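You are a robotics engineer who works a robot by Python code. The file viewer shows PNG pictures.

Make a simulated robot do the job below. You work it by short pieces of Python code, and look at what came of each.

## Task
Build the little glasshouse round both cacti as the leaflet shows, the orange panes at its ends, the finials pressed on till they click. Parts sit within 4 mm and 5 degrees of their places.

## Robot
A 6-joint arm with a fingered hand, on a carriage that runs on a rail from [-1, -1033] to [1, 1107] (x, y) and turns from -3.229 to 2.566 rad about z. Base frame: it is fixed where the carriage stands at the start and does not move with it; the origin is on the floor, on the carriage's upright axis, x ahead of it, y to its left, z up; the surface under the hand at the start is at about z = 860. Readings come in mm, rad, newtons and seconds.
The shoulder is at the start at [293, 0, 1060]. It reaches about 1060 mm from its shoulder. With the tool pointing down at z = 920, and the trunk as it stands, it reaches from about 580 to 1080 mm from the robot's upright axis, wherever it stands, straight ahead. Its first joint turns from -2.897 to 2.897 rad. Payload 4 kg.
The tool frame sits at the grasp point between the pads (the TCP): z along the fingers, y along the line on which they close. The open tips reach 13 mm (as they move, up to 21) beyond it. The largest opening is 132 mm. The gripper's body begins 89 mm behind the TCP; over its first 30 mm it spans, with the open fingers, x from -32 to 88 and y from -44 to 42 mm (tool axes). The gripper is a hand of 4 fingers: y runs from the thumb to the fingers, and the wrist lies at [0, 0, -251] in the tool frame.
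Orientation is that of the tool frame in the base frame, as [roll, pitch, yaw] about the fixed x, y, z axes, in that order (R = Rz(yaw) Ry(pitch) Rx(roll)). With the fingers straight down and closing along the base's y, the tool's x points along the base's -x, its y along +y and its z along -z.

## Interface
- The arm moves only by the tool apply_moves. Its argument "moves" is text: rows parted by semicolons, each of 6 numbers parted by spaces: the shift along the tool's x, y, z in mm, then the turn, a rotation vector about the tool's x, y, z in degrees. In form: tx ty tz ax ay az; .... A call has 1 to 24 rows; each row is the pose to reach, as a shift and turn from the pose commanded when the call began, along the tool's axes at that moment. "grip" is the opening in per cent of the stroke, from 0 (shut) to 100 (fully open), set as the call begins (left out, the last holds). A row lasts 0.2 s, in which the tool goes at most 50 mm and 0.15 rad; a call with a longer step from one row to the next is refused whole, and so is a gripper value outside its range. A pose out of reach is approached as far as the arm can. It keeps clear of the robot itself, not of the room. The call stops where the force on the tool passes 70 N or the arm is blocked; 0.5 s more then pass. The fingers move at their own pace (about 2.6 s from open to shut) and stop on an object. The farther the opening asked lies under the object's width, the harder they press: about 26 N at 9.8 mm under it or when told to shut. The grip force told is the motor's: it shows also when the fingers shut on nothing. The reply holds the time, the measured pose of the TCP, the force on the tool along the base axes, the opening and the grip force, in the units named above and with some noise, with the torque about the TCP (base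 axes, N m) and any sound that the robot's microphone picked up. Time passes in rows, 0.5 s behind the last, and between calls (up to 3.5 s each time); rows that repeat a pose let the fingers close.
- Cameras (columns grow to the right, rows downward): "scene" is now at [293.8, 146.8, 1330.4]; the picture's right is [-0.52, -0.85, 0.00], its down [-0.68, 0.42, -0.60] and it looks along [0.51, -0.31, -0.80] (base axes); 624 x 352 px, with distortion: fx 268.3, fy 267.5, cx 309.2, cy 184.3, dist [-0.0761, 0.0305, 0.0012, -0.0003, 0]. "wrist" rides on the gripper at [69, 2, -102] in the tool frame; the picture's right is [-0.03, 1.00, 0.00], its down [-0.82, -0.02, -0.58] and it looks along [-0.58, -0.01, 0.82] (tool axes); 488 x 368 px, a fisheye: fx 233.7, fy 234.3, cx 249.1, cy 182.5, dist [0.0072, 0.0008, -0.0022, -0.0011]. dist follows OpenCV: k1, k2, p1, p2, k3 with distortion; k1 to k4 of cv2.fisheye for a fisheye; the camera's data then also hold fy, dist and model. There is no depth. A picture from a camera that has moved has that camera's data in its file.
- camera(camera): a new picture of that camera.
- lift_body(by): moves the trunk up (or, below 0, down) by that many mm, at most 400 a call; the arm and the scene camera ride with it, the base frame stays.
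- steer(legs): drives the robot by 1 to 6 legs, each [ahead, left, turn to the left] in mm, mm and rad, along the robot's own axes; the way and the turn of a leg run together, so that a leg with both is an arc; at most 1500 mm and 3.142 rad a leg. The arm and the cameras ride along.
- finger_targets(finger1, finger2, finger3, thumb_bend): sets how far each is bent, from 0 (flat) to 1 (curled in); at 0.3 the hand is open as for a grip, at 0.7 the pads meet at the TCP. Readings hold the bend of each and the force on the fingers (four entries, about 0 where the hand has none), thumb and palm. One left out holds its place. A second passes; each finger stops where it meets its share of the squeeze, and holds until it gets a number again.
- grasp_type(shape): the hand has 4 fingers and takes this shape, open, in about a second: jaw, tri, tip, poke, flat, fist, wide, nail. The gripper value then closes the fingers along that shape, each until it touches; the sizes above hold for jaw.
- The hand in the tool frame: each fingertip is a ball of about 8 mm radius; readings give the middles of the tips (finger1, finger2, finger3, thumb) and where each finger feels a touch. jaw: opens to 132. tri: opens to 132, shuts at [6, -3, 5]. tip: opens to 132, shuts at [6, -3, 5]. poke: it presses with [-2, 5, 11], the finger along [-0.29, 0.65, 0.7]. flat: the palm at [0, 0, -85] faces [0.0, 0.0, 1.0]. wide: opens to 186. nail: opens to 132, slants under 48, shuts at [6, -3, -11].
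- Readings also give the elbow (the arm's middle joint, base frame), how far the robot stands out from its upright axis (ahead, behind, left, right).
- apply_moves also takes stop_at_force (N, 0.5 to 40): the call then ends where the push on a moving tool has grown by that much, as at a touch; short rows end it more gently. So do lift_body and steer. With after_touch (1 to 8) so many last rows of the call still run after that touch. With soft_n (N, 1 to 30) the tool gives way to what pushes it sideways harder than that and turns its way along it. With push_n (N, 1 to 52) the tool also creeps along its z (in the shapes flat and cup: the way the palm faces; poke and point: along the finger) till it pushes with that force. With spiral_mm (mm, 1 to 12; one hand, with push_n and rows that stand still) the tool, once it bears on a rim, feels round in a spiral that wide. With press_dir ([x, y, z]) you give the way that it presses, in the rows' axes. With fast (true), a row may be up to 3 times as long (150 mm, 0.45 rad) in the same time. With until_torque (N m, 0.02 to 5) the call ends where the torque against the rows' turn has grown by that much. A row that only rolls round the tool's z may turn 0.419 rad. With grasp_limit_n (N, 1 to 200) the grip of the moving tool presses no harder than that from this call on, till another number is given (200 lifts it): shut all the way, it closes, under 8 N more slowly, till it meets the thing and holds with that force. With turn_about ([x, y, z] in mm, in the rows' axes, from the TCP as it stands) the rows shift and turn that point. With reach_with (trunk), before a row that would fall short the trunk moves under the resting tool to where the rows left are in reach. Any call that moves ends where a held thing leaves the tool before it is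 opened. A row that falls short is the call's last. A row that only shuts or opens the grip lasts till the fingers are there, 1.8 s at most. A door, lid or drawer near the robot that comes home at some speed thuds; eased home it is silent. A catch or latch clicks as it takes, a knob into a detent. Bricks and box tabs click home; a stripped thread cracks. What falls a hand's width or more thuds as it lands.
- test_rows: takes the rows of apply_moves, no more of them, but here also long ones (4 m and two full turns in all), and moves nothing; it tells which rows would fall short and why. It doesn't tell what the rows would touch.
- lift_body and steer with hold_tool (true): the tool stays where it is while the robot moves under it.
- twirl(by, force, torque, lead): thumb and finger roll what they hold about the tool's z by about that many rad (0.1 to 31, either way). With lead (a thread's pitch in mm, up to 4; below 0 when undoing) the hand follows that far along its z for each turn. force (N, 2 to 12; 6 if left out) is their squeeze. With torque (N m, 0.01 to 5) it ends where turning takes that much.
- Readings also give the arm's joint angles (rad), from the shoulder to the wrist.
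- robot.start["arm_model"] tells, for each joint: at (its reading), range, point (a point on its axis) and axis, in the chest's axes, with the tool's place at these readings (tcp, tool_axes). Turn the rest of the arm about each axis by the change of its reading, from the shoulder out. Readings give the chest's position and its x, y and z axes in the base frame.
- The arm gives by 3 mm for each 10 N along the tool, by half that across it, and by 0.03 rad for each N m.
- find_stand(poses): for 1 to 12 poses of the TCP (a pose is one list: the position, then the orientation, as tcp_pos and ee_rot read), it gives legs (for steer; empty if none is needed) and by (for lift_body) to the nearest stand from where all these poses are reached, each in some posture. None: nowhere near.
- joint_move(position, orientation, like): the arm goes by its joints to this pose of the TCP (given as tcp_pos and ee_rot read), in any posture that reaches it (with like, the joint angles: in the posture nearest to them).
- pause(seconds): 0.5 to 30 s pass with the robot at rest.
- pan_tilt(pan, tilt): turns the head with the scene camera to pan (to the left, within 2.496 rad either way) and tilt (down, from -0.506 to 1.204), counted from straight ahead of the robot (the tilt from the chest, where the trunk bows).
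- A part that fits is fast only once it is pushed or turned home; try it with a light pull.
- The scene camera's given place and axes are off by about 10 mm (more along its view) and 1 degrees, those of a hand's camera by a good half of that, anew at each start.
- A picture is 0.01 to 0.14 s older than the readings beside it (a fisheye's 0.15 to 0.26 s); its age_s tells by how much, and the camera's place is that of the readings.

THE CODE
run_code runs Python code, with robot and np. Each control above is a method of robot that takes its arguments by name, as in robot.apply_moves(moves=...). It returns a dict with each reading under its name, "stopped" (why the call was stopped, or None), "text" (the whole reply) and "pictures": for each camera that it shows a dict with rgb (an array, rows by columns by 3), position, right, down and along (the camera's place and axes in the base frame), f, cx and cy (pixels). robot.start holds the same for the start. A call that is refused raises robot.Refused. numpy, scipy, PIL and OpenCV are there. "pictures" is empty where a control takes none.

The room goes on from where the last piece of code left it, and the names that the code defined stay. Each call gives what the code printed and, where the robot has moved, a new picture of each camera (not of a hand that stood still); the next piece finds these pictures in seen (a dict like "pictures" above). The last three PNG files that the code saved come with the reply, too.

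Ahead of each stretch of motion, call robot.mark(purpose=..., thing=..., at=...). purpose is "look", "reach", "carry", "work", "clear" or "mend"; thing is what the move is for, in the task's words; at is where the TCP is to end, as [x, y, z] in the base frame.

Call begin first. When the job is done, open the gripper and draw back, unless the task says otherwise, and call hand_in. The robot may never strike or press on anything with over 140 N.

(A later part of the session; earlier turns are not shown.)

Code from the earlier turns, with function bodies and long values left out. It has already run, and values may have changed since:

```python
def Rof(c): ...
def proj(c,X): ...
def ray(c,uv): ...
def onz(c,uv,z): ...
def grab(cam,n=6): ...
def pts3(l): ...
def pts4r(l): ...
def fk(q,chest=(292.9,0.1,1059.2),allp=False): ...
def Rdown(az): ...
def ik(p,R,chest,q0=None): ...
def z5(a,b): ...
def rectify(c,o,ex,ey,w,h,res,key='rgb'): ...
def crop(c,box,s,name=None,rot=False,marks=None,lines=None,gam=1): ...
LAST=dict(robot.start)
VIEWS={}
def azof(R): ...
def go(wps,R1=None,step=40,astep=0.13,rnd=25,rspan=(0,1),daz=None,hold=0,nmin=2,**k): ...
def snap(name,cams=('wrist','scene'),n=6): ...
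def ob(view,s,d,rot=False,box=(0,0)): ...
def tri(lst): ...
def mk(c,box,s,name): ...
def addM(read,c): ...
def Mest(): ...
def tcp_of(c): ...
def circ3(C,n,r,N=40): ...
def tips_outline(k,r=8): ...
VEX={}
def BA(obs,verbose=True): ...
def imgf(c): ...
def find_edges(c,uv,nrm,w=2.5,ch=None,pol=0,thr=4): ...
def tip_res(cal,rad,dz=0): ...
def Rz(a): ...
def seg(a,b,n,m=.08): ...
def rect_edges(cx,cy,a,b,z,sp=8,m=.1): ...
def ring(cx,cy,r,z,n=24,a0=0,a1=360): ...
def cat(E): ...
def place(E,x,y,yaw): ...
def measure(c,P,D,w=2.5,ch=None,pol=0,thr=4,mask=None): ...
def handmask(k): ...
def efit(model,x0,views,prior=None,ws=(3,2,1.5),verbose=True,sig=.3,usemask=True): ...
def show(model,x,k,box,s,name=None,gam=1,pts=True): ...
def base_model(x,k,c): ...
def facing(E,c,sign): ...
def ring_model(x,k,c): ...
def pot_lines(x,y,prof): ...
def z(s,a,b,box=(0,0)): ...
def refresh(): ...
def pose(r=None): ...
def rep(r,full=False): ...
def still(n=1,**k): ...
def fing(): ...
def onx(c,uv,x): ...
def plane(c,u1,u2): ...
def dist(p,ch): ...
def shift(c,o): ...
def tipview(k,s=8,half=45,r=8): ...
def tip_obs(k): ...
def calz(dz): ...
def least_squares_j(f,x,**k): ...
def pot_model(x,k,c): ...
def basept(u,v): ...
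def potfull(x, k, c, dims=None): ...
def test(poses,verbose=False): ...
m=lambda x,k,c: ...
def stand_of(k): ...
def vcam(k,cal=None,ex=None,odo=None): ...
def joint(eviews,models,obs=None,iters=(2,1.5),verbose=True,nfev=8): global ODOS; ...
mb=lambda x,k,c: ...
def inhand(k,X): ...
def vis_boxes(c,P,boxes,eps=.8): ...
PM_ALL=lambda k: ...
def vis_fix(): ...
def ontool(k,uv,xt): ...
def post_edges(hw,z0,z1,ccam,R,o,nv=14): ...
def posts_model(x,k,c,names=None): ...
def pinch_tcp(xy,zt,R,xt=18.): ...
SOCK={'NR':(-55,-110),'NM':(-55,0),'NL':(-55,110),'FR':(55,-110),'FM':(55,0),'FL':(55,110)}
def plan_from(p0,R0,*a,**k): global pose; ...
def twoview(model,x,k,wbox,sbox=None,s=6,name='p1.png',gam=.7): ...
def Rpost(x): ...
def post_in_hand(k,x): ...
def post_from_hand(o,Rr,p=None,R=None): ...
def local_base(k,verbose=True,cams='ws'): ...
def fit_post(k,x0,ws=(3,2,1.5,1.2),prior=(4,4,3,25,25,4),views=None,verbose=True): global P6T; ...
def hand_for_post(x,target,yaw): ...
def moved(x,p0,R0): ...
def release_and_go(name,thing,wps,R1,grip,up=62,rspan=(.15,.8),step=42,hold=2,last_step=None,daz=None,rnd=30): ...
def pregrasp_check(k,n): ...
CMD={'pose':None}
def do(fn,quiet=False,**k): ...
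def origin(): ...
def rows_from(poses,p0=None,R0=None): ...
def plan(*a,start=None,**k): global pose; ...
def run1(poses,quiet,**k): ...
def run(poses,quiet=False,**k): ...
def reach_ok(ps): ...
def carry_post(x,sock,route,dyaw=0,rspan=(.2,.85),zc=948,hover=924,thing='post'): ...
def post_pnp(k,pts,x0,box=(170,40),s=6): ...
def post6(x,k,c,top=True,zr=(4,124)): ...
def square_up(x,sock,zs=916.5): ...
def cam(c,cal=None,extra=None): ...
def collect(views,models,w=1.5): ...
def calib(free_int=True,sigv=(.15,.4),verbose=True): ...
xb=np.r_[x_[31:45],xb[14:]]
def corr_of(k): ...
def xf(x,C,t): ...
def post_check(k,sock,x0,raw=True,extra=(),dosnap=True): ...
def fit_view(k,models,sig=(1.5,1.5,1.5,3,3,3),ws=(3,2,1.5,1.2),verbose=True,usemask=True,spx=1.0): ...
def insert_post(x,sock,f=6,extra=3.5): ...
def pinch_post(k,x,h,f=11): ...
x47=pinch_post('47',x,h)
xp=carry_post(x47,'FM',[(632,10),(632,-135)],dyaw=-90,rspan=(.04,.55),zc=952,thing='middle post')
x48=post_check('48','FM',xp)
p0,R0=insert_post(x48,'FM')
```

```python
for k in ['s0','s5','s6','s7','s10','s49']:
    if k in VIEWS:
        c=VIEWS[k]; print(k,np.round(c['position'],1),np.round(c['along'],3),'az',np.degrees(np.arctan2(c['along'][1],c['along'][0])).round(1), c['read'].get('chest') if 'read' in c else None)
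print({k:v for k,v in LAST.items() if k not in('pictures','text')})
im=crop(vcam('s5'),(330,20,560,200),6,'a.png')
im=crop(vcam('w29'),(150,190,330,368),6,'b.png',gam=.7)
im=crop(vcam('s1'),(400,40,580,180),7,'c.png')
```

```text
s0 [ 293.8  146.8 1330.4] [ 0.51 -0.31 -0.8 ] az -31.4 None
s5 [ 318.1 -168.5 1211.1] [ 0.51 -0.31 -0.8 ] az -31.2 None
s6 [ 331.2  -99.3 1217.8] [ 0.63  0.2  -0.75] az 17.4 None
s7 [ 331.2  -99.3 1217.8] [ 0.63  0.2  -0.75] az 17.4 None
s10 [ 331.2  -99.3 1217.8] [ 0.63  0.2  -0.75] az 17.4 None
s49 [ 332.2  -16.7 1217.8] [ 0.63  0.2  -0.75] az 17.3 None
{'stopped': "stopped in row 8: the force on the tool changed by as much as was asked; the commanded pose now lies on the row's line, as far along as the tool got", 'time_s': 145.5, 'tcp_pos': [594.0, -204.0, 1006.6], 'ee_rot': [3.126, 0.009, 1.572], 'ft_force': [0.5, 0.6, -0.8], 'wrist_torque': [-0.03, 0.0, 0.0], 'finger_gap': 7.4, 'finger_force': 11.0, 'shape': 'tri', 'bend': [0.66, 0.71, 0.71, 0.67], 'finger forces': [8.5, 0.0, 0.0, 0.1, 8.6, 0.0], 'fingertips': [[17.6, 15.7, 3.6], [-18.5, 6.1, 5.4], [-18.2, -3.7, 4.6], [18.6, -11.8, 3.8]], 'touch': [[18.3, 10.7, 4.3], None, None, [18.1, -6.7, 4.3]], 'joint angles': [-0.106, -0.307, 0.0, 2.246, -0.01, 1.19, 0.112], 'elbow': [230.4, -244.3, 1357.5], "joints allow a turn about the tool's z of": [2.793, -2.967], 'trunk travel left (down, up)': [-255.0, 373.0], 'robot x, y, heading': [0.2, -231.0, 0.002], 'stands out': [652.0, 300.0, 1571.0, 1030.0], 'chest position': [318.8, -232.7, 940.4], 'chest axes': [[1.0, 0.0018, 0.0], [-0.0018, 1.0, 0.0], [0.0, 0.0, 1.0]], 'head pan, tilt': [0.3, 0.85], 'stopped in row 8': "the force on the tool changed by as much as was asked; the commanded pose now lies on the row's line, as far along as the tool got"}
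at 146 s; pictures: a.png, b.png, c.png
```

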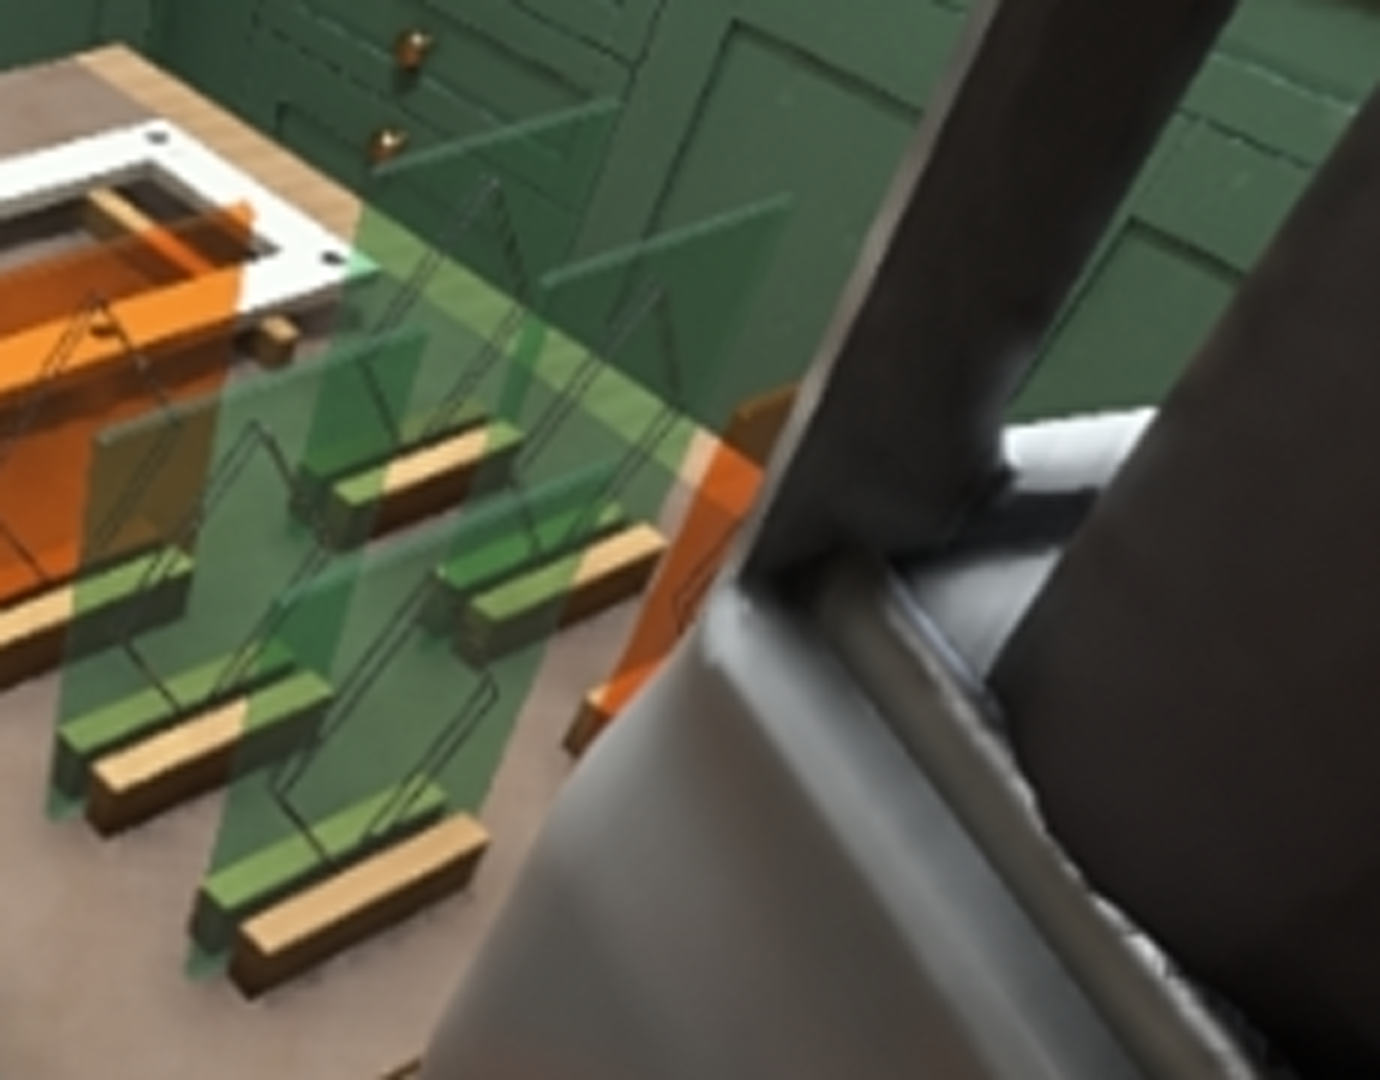

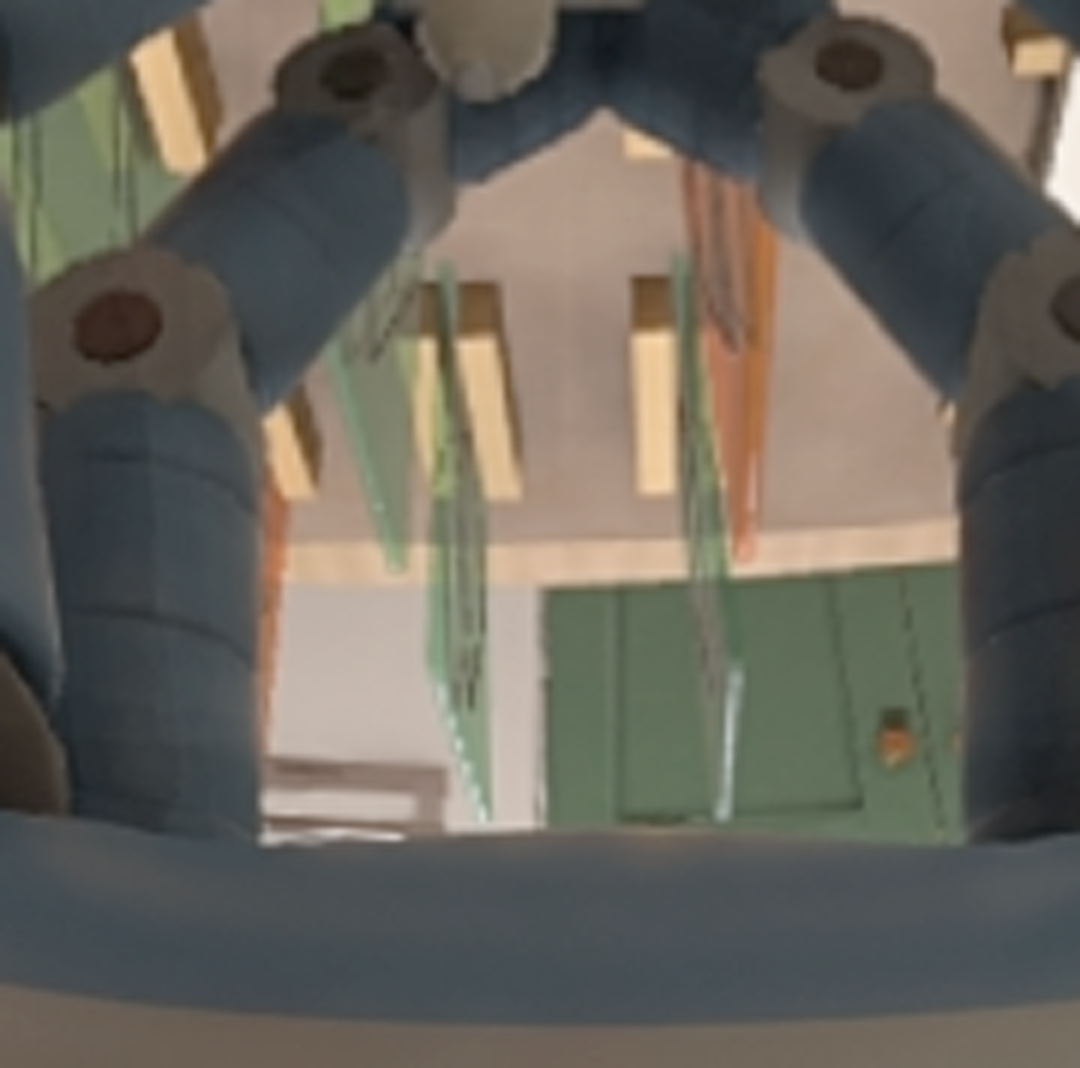

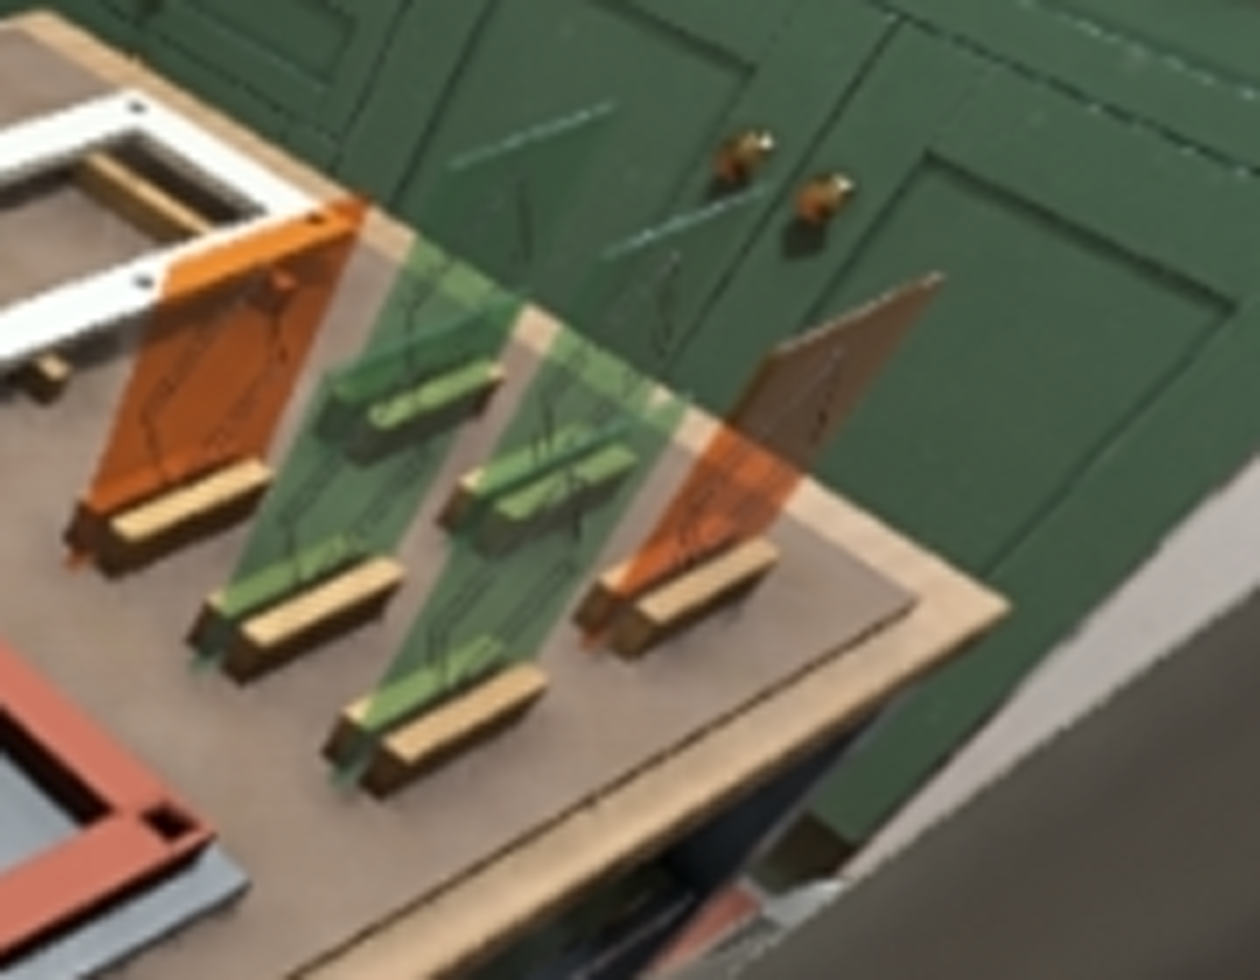

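```python
Z=lambda s,a,b,o:(np.array([a,b])+.5)/s-.5+np.array(o[:2])
S5=lambda a,b:(vcam('s5'),Z(6,a,b,(330,20))); S1=lambda a,b:(vcam('s1'),Z(7,a,b,(400,40))); W29=lambda a,b:(vcam('w29'),Z(6,a,b,(150,190)))
pts={'MR tl':[S5(545,282),S1(605,257),W29(433,672)],'MR tr':[S5(795,195),S1(772,188),W29(487,822)],
'FR tl':[S5(378,172),S1(450,165),W29(737,670)],'FR tr':[S5(620,98),S1(615,102),W29(722,820)],
'FL tr':[S5(250,202),S1(370,197),W29(745,560)],'ML tr':[S5(425,328),S1(530,297),W29(400,572)],
'ML tl':[S5(100,437),S1(335,378)],'ML bl':[S5(50,818),S1(200,668)],'NL bl':[S5(188,978),S1(338,785)],'NL tl':[S5(280,595),S1(495,497)],'NL tr':[S5(622,462),S1(695,403)],'NR tl':[S5(735,408),S1(770,350)]}
for k,v in pts.items(): print(k,tri(v))
```

```text
MR tl [ 550.   -530.45  994.23]
MR tr [ 550.29 -633.21  993.44]
FR tl [ 616.59 -533.17  993.67]
FR tr [ 615.45 -630.62  995.21]
FL tr [ 616.55 -486.21  993.99]
ML tr [ 549.17 -487.78  992.65]
ML tl [ 546.84 -383.57  996.11]
ML bl [ 543.36 -383.5   874.74]
NL bl [ 477.82 -381.18  876.01]
NL tl [ 485.38 -384.55  994.  ]
NL tr [ 484.03 -486.49  993.25]
NR tl [ 485.34 -526.    996.95]
at 146 s; pictures: none, as the robot has not moved
```

```python
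robot.mark(purpose='look',thing='panes',at=list(pose()[0]))
keep=CMD['pose']
do(robot.pan_tilt,pan=-0.52,tilt=0.72)
snap('50')
crop(vcam('s50'),(0,0,624,352),3,'a.png')
```

```text
t 147.1 tcp [ 594.13 -204.76 1006.79] az 90.02 tilt [13.6, -5.0] F [0.2, -0.3, 0.1] T [0.0, 0.02, -0.03] gap 7.4 gf 10.8 stop None
    touch: [[17.9, 11.2, 4.5], -, -, [17.9, -7.5, 3.9]]
at 147 s; pictures: scene, wrist, a.png
```

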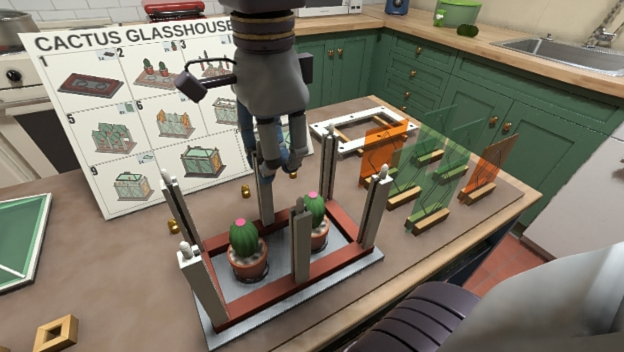

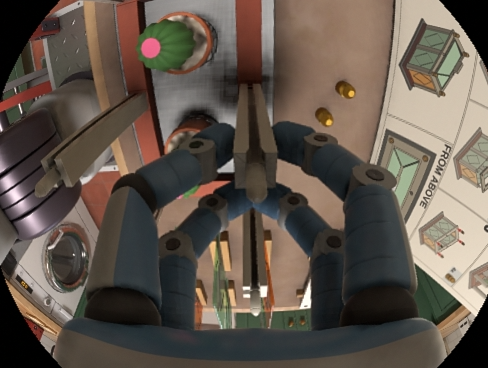

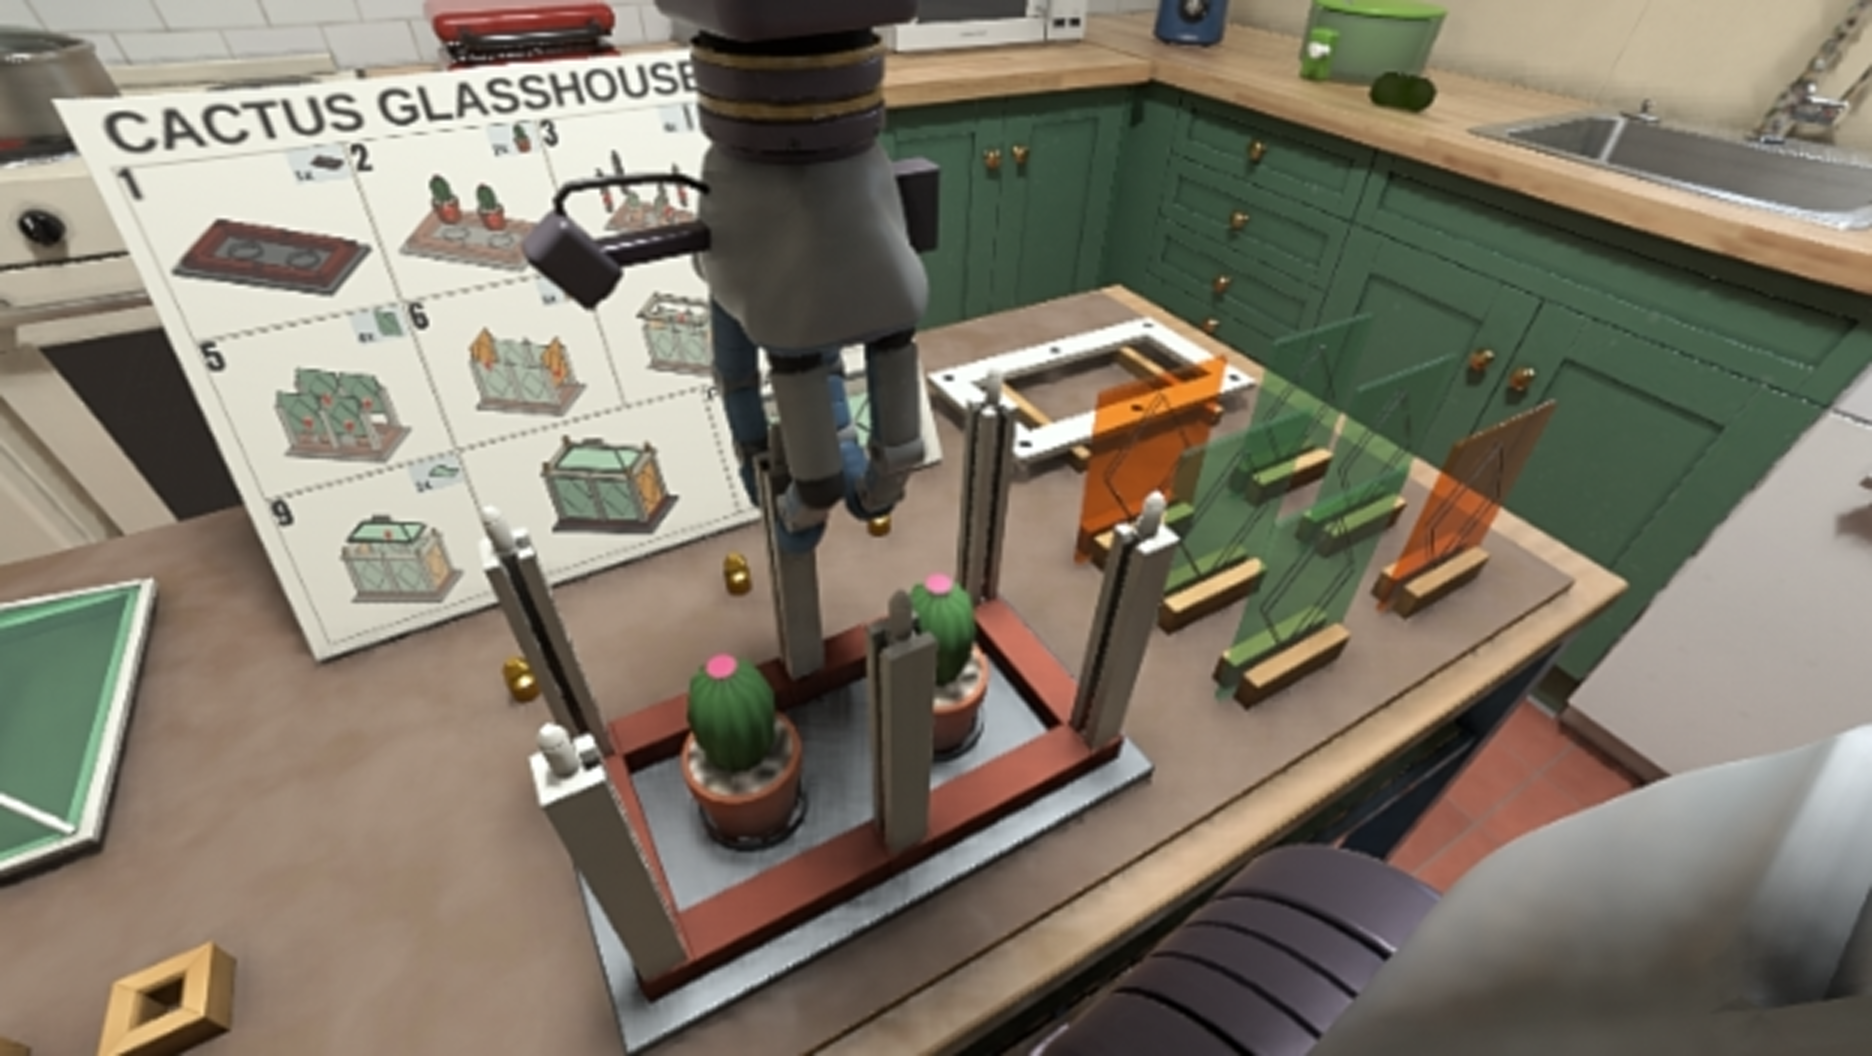

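```python
VEX['s50']=fit_view('s50',[(base_model,xb)],sig=(1.,1.,1.,2,2,2))
PW,PH=101.,127.
PANE={'NL':[484.5,-435.5],'ML':[549,-435.5],'FL':[616,-435.5],'NR':[484.5,-580],'MR':[550,-581],'FR':[616,-581]}
L=[]
for n,(a,b) in PANE.items(): L.append([(a,b+PW/2,867),(a,b+PW/2,867+PH),(a,b-PW/2,867+PH),(a,b-PW/2,867),(a,b+PW/2,867)])
crop(vcam('s50'),(350,90,530,245),9,'a.png',lines=L)
crop(vcam('s50'),(350,90,530,245),9,'b.png')
M=[np.r_[basept(*SOCK[s]),z] for s in SOCK for z in (1026.5,1048)]
crop(vcam('s50'),(140,110,400,352),6,'c.png',marks=np.array(M))
```

```text
view s50 dpos [0.28 0.57 0.33] drot [ 0.31 -0.46  0.7 ] n 116 med 0.11
at 147 s; pictures: a.png, b.png, c.png
```

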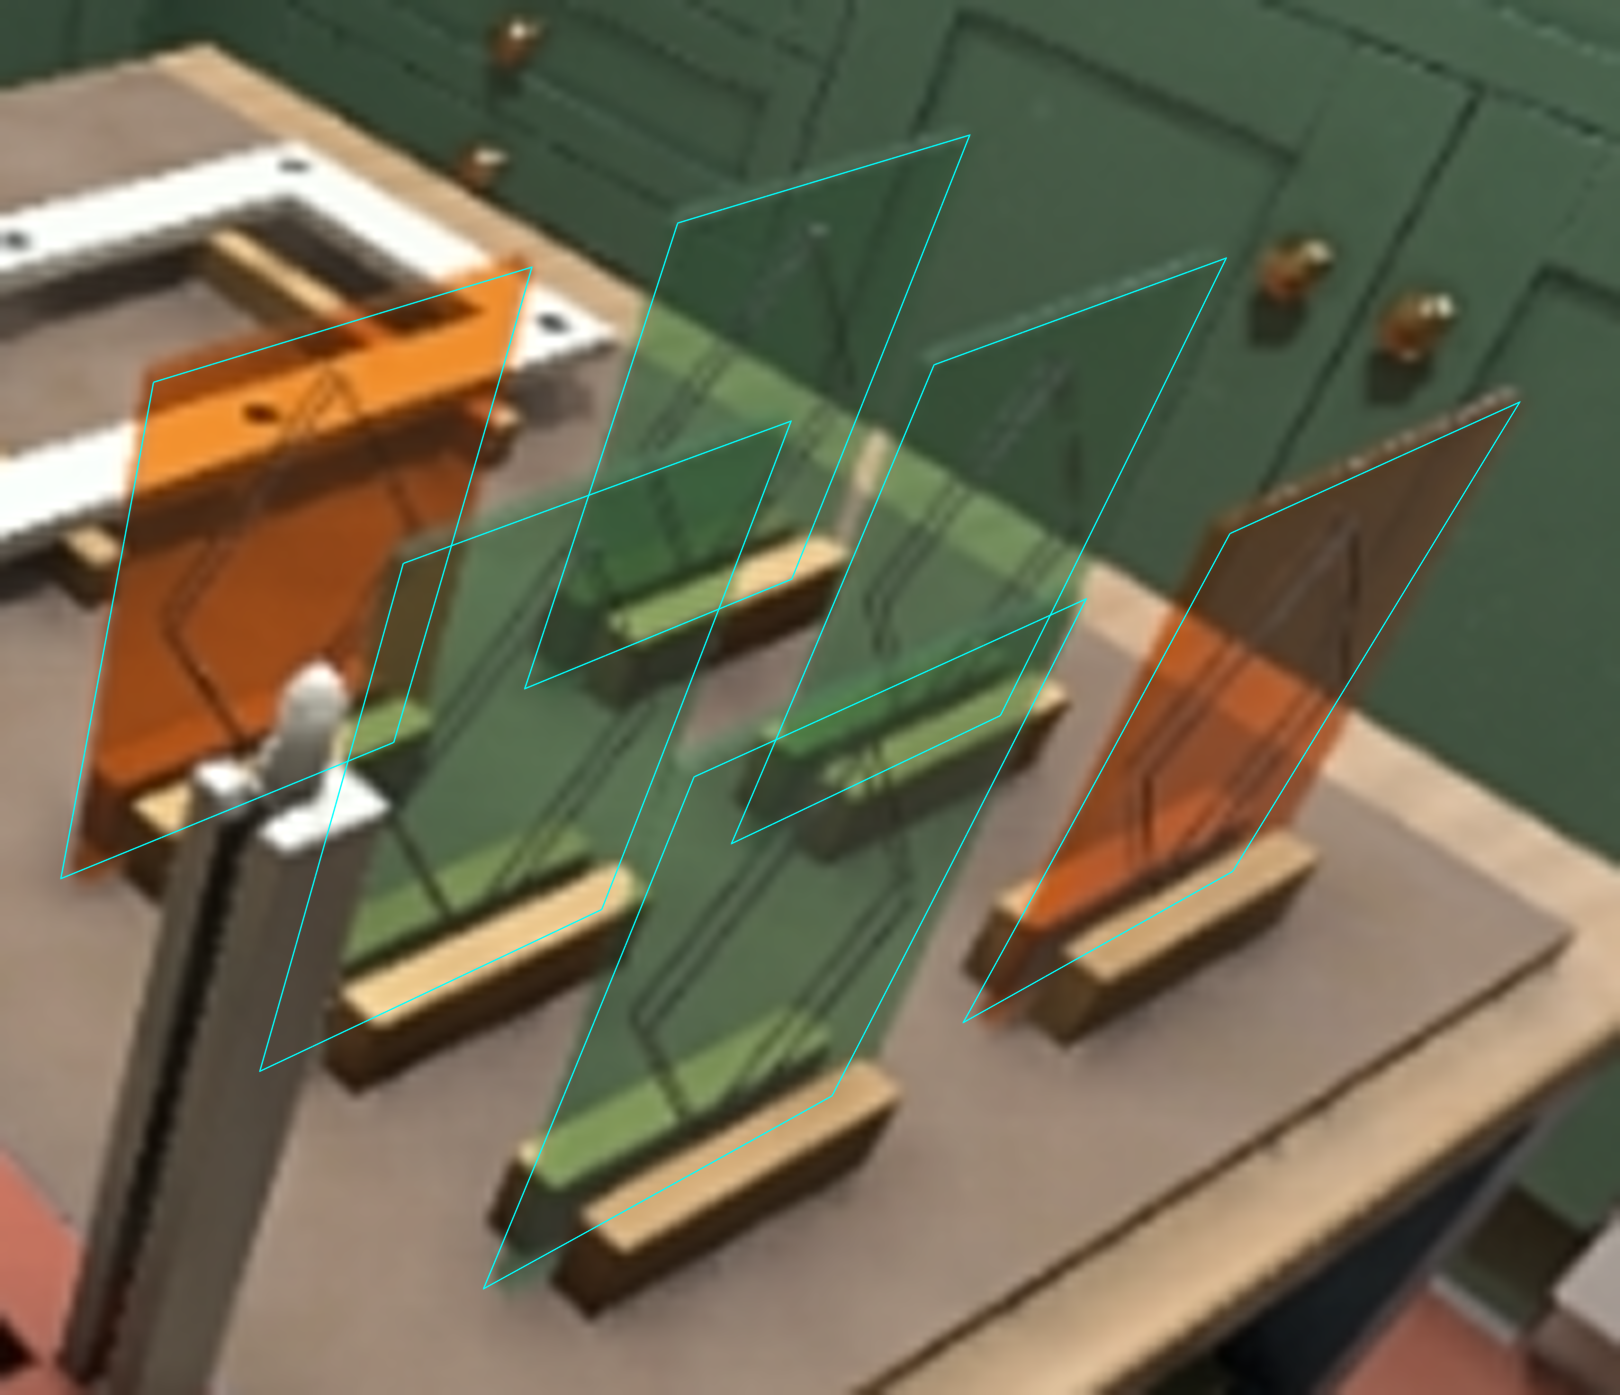

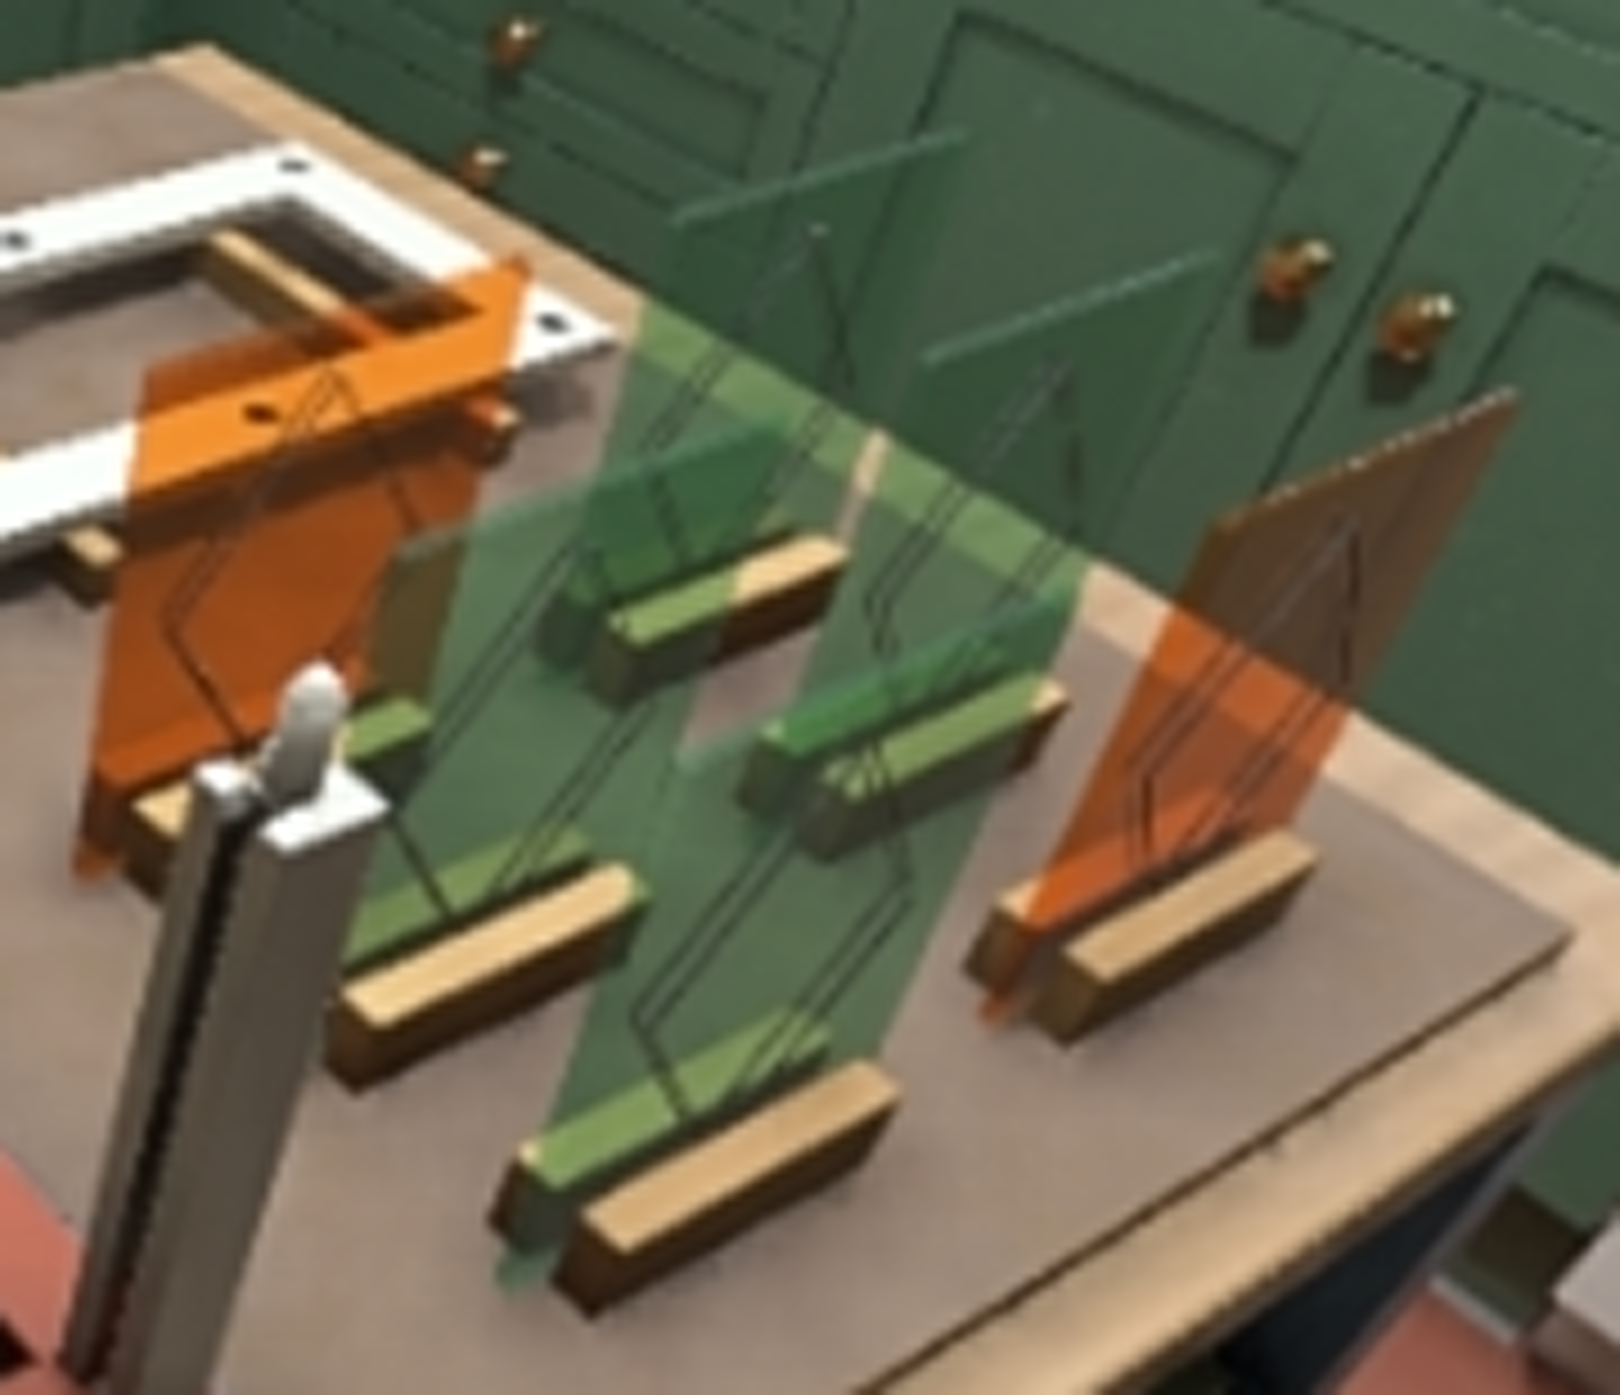

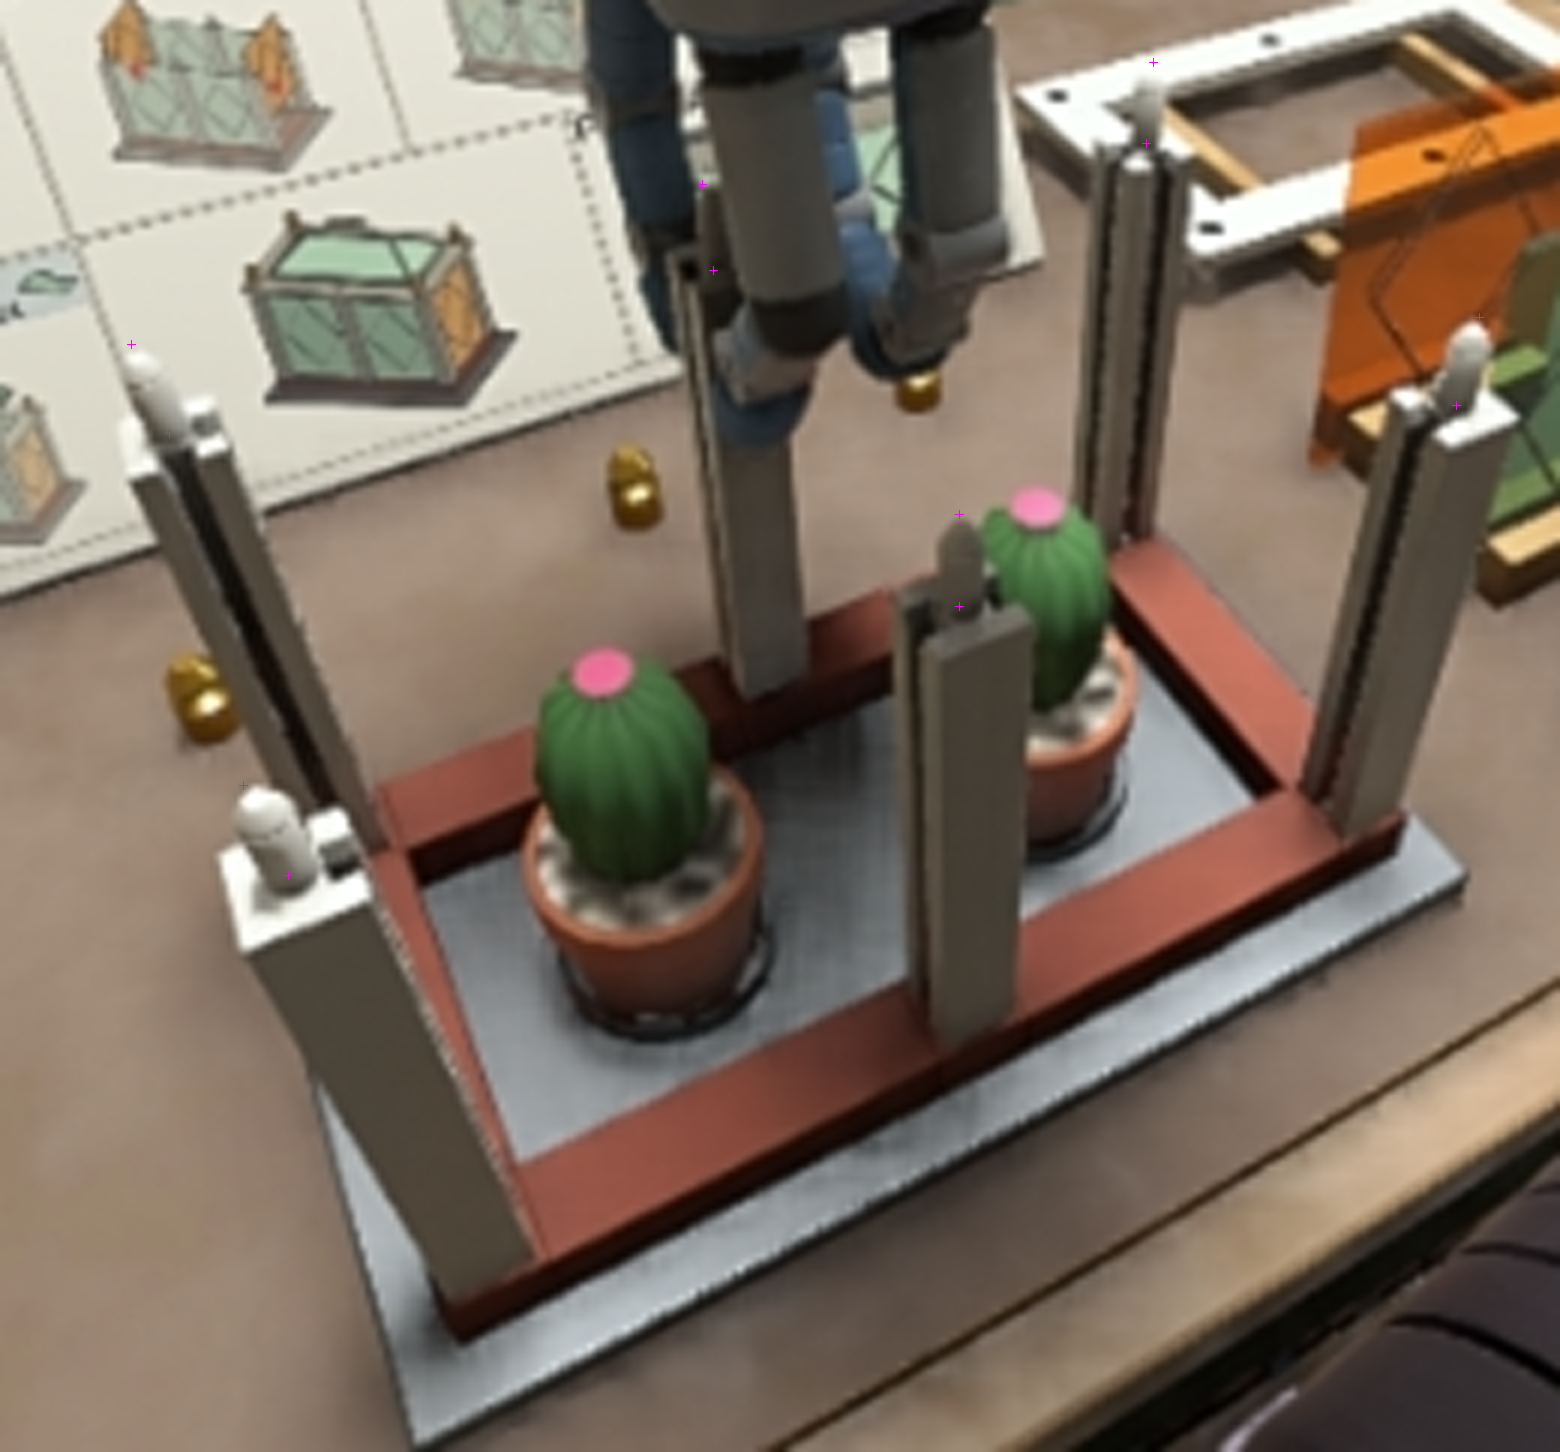

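```python
S50=lambda a,b:(vcam('s50'),Z(9,a,b,(350,90)))
add={'MR tl':(922,358),'MR tr':(1220,250),'FR tl':(675,217),'FR tr':(965,130),'FL tr':(523,260),'ML tr':(782,412),'ML tl':(400,548),'NL bl':(508,1290),'NL tl':(682,757),'NL tr':(1075,585),'NR tl':(1215,522)}
pts['NR tr']=[S1(943,272),S50(1515,388)]; pts['FL tl']=[S1(168,268),S50(148,368)]
for k,v in pts.items():
    v=v+([S50(*add[k])] if k in add else [])
    print(k,tri(v), 'on z=995:',onz(*v[-1],995) if 't' in k[3] else '')
for n,uv in dict(NL=(508,1290),NR=(990,1020),FL=(85,880)).items(): print(n,'bl',onz(*S50(*uv),867))
for uv in [(592,1315),(550,1280),(490,1215),(357,1092),(1065,1045),(965,965)]: print(onz(*S50(*uv),867))
for uv in [(585,1213),(627,1252),(900,1090),(862,1060),(518,1155)]: print(onz(*S50(*uv),887))
```

```text
MR tl [ 550.25 -529.19  994.84] on z=995: [[ 551.75 -528.6   995.  ]]
MR tr [ 550.51 -631.96  994.16] on z=995: [[ 551.77 -631.37  995.  ]]
FR tl [ 616.55 -532.04  994.21] on z=995: [[ 616.79 -530.27  995.  ]]
FR tr [ 615.43 -629.68  995.54] on z=995: [[ 616.83 -630.44  995.  ]]
FL tr [ 616.51 -485.21  994.64] on z=995: [[ 617.64 -484.88  995.  ]]
ML tr [ 549.49 -486.48  993.65] on z=995: [[ 550.94 -485.38  995.  ]]
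ML tl [ 547.4  -383.23  996.8 ] on z=995: [[ 551.6  -386.54  995.  ]]
ML bl [ 543.36 -383.5   874.74] on z=995: 
NL bl [ 477.85 -381.35  875.99] on z=995: 
NL tl [ 486.15 -384.8   994.48] on z=995: [[ 488.   -385.87  995.  ]]
NL tr [ 485.24 -486.69  993.66] on z=995: [[ 487.28 -486.2   995.  ]]
NR tl [ 485.83 -526.4   996.54] on z=995: [[ 487.31 -528.55  995.  ]]
NR tr [ 472.18 -583.13 1016.45] on z=995: [[ 487.21 -632.94  995.  ]]
FL tl [ 617.78 -384.88  994.78] on z=995: [[ 619.16 -386.18  995.  ]]
NL bl [[ 481.8  -388.93  867.  ]]
NR bl [[ 481.89 -535.45  867.  ]]
FL bl [[ 612.84 -389.48  867.  ]]
[[ 469.43 -398.68  867.  ]]
[[ 479.48 -397.81  867.  ]]
[[ 497.01 -399.28  867.  ]]
[[ 534.54 -398.77  867.  ]]
[[ 468.75 -543.7   867.  ]]
[[ 495.81 -545.27  867.  ]]
[[ 478.93 -398.55  887.  ]]
[[ 468.42 -398.46  887.  ]]
[[ 469.72 -477.9   887.  ]]
[[ 479.02 -477.86  887.  ]]
[[ 495.54 -397.93  887.  ]]
at 147 s; pictures: none, as the robot has not moved
```

```python
PANE={'NL':[482.5,-437.3],'ML':[547.7,-437.3],'FL':[613.2,-437.3],'NR':[482.3,-582.3],'MR':[547.5,-582.3],'FR':[613,-582.3]}
R1=Rdown(89.8); t=np.r_[PANE['ML'],986.]
ok=reach_ok([(t+[0,0,80],R1),(t,R1),(t+[0,0,190],R1)]+[(np.r_[basept(i*55,j*55),zz],R1) for i in(-1,1) for j in (-1,1) for zz in (1176,1014)]); print(t,ok)
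if ok:
    r=release_and_go('middle post','green pane',[np.r_[570,-335,1072],np.r_[t[:2],1045],t],R1,28,up=64)
    snap('51')
    crop(vcam('w51'),(150,20,350,320),5,'a.png',gam=.7)
```

```text
[ 547.7 -437.3  986. ] True
t 151.6 tcp [ 547.43 -437.07  987.45] az 90.01 tilt [5.9, -1.7] F [0.5, 0.2, -0.7] T [-0.03, 0.0, -0.01] gap 35.9 gf 0.1 stop None
    mean force: [-0.15, -0.25, -0.67]
at 152 s; pictures: scene, wrist, a.png
```

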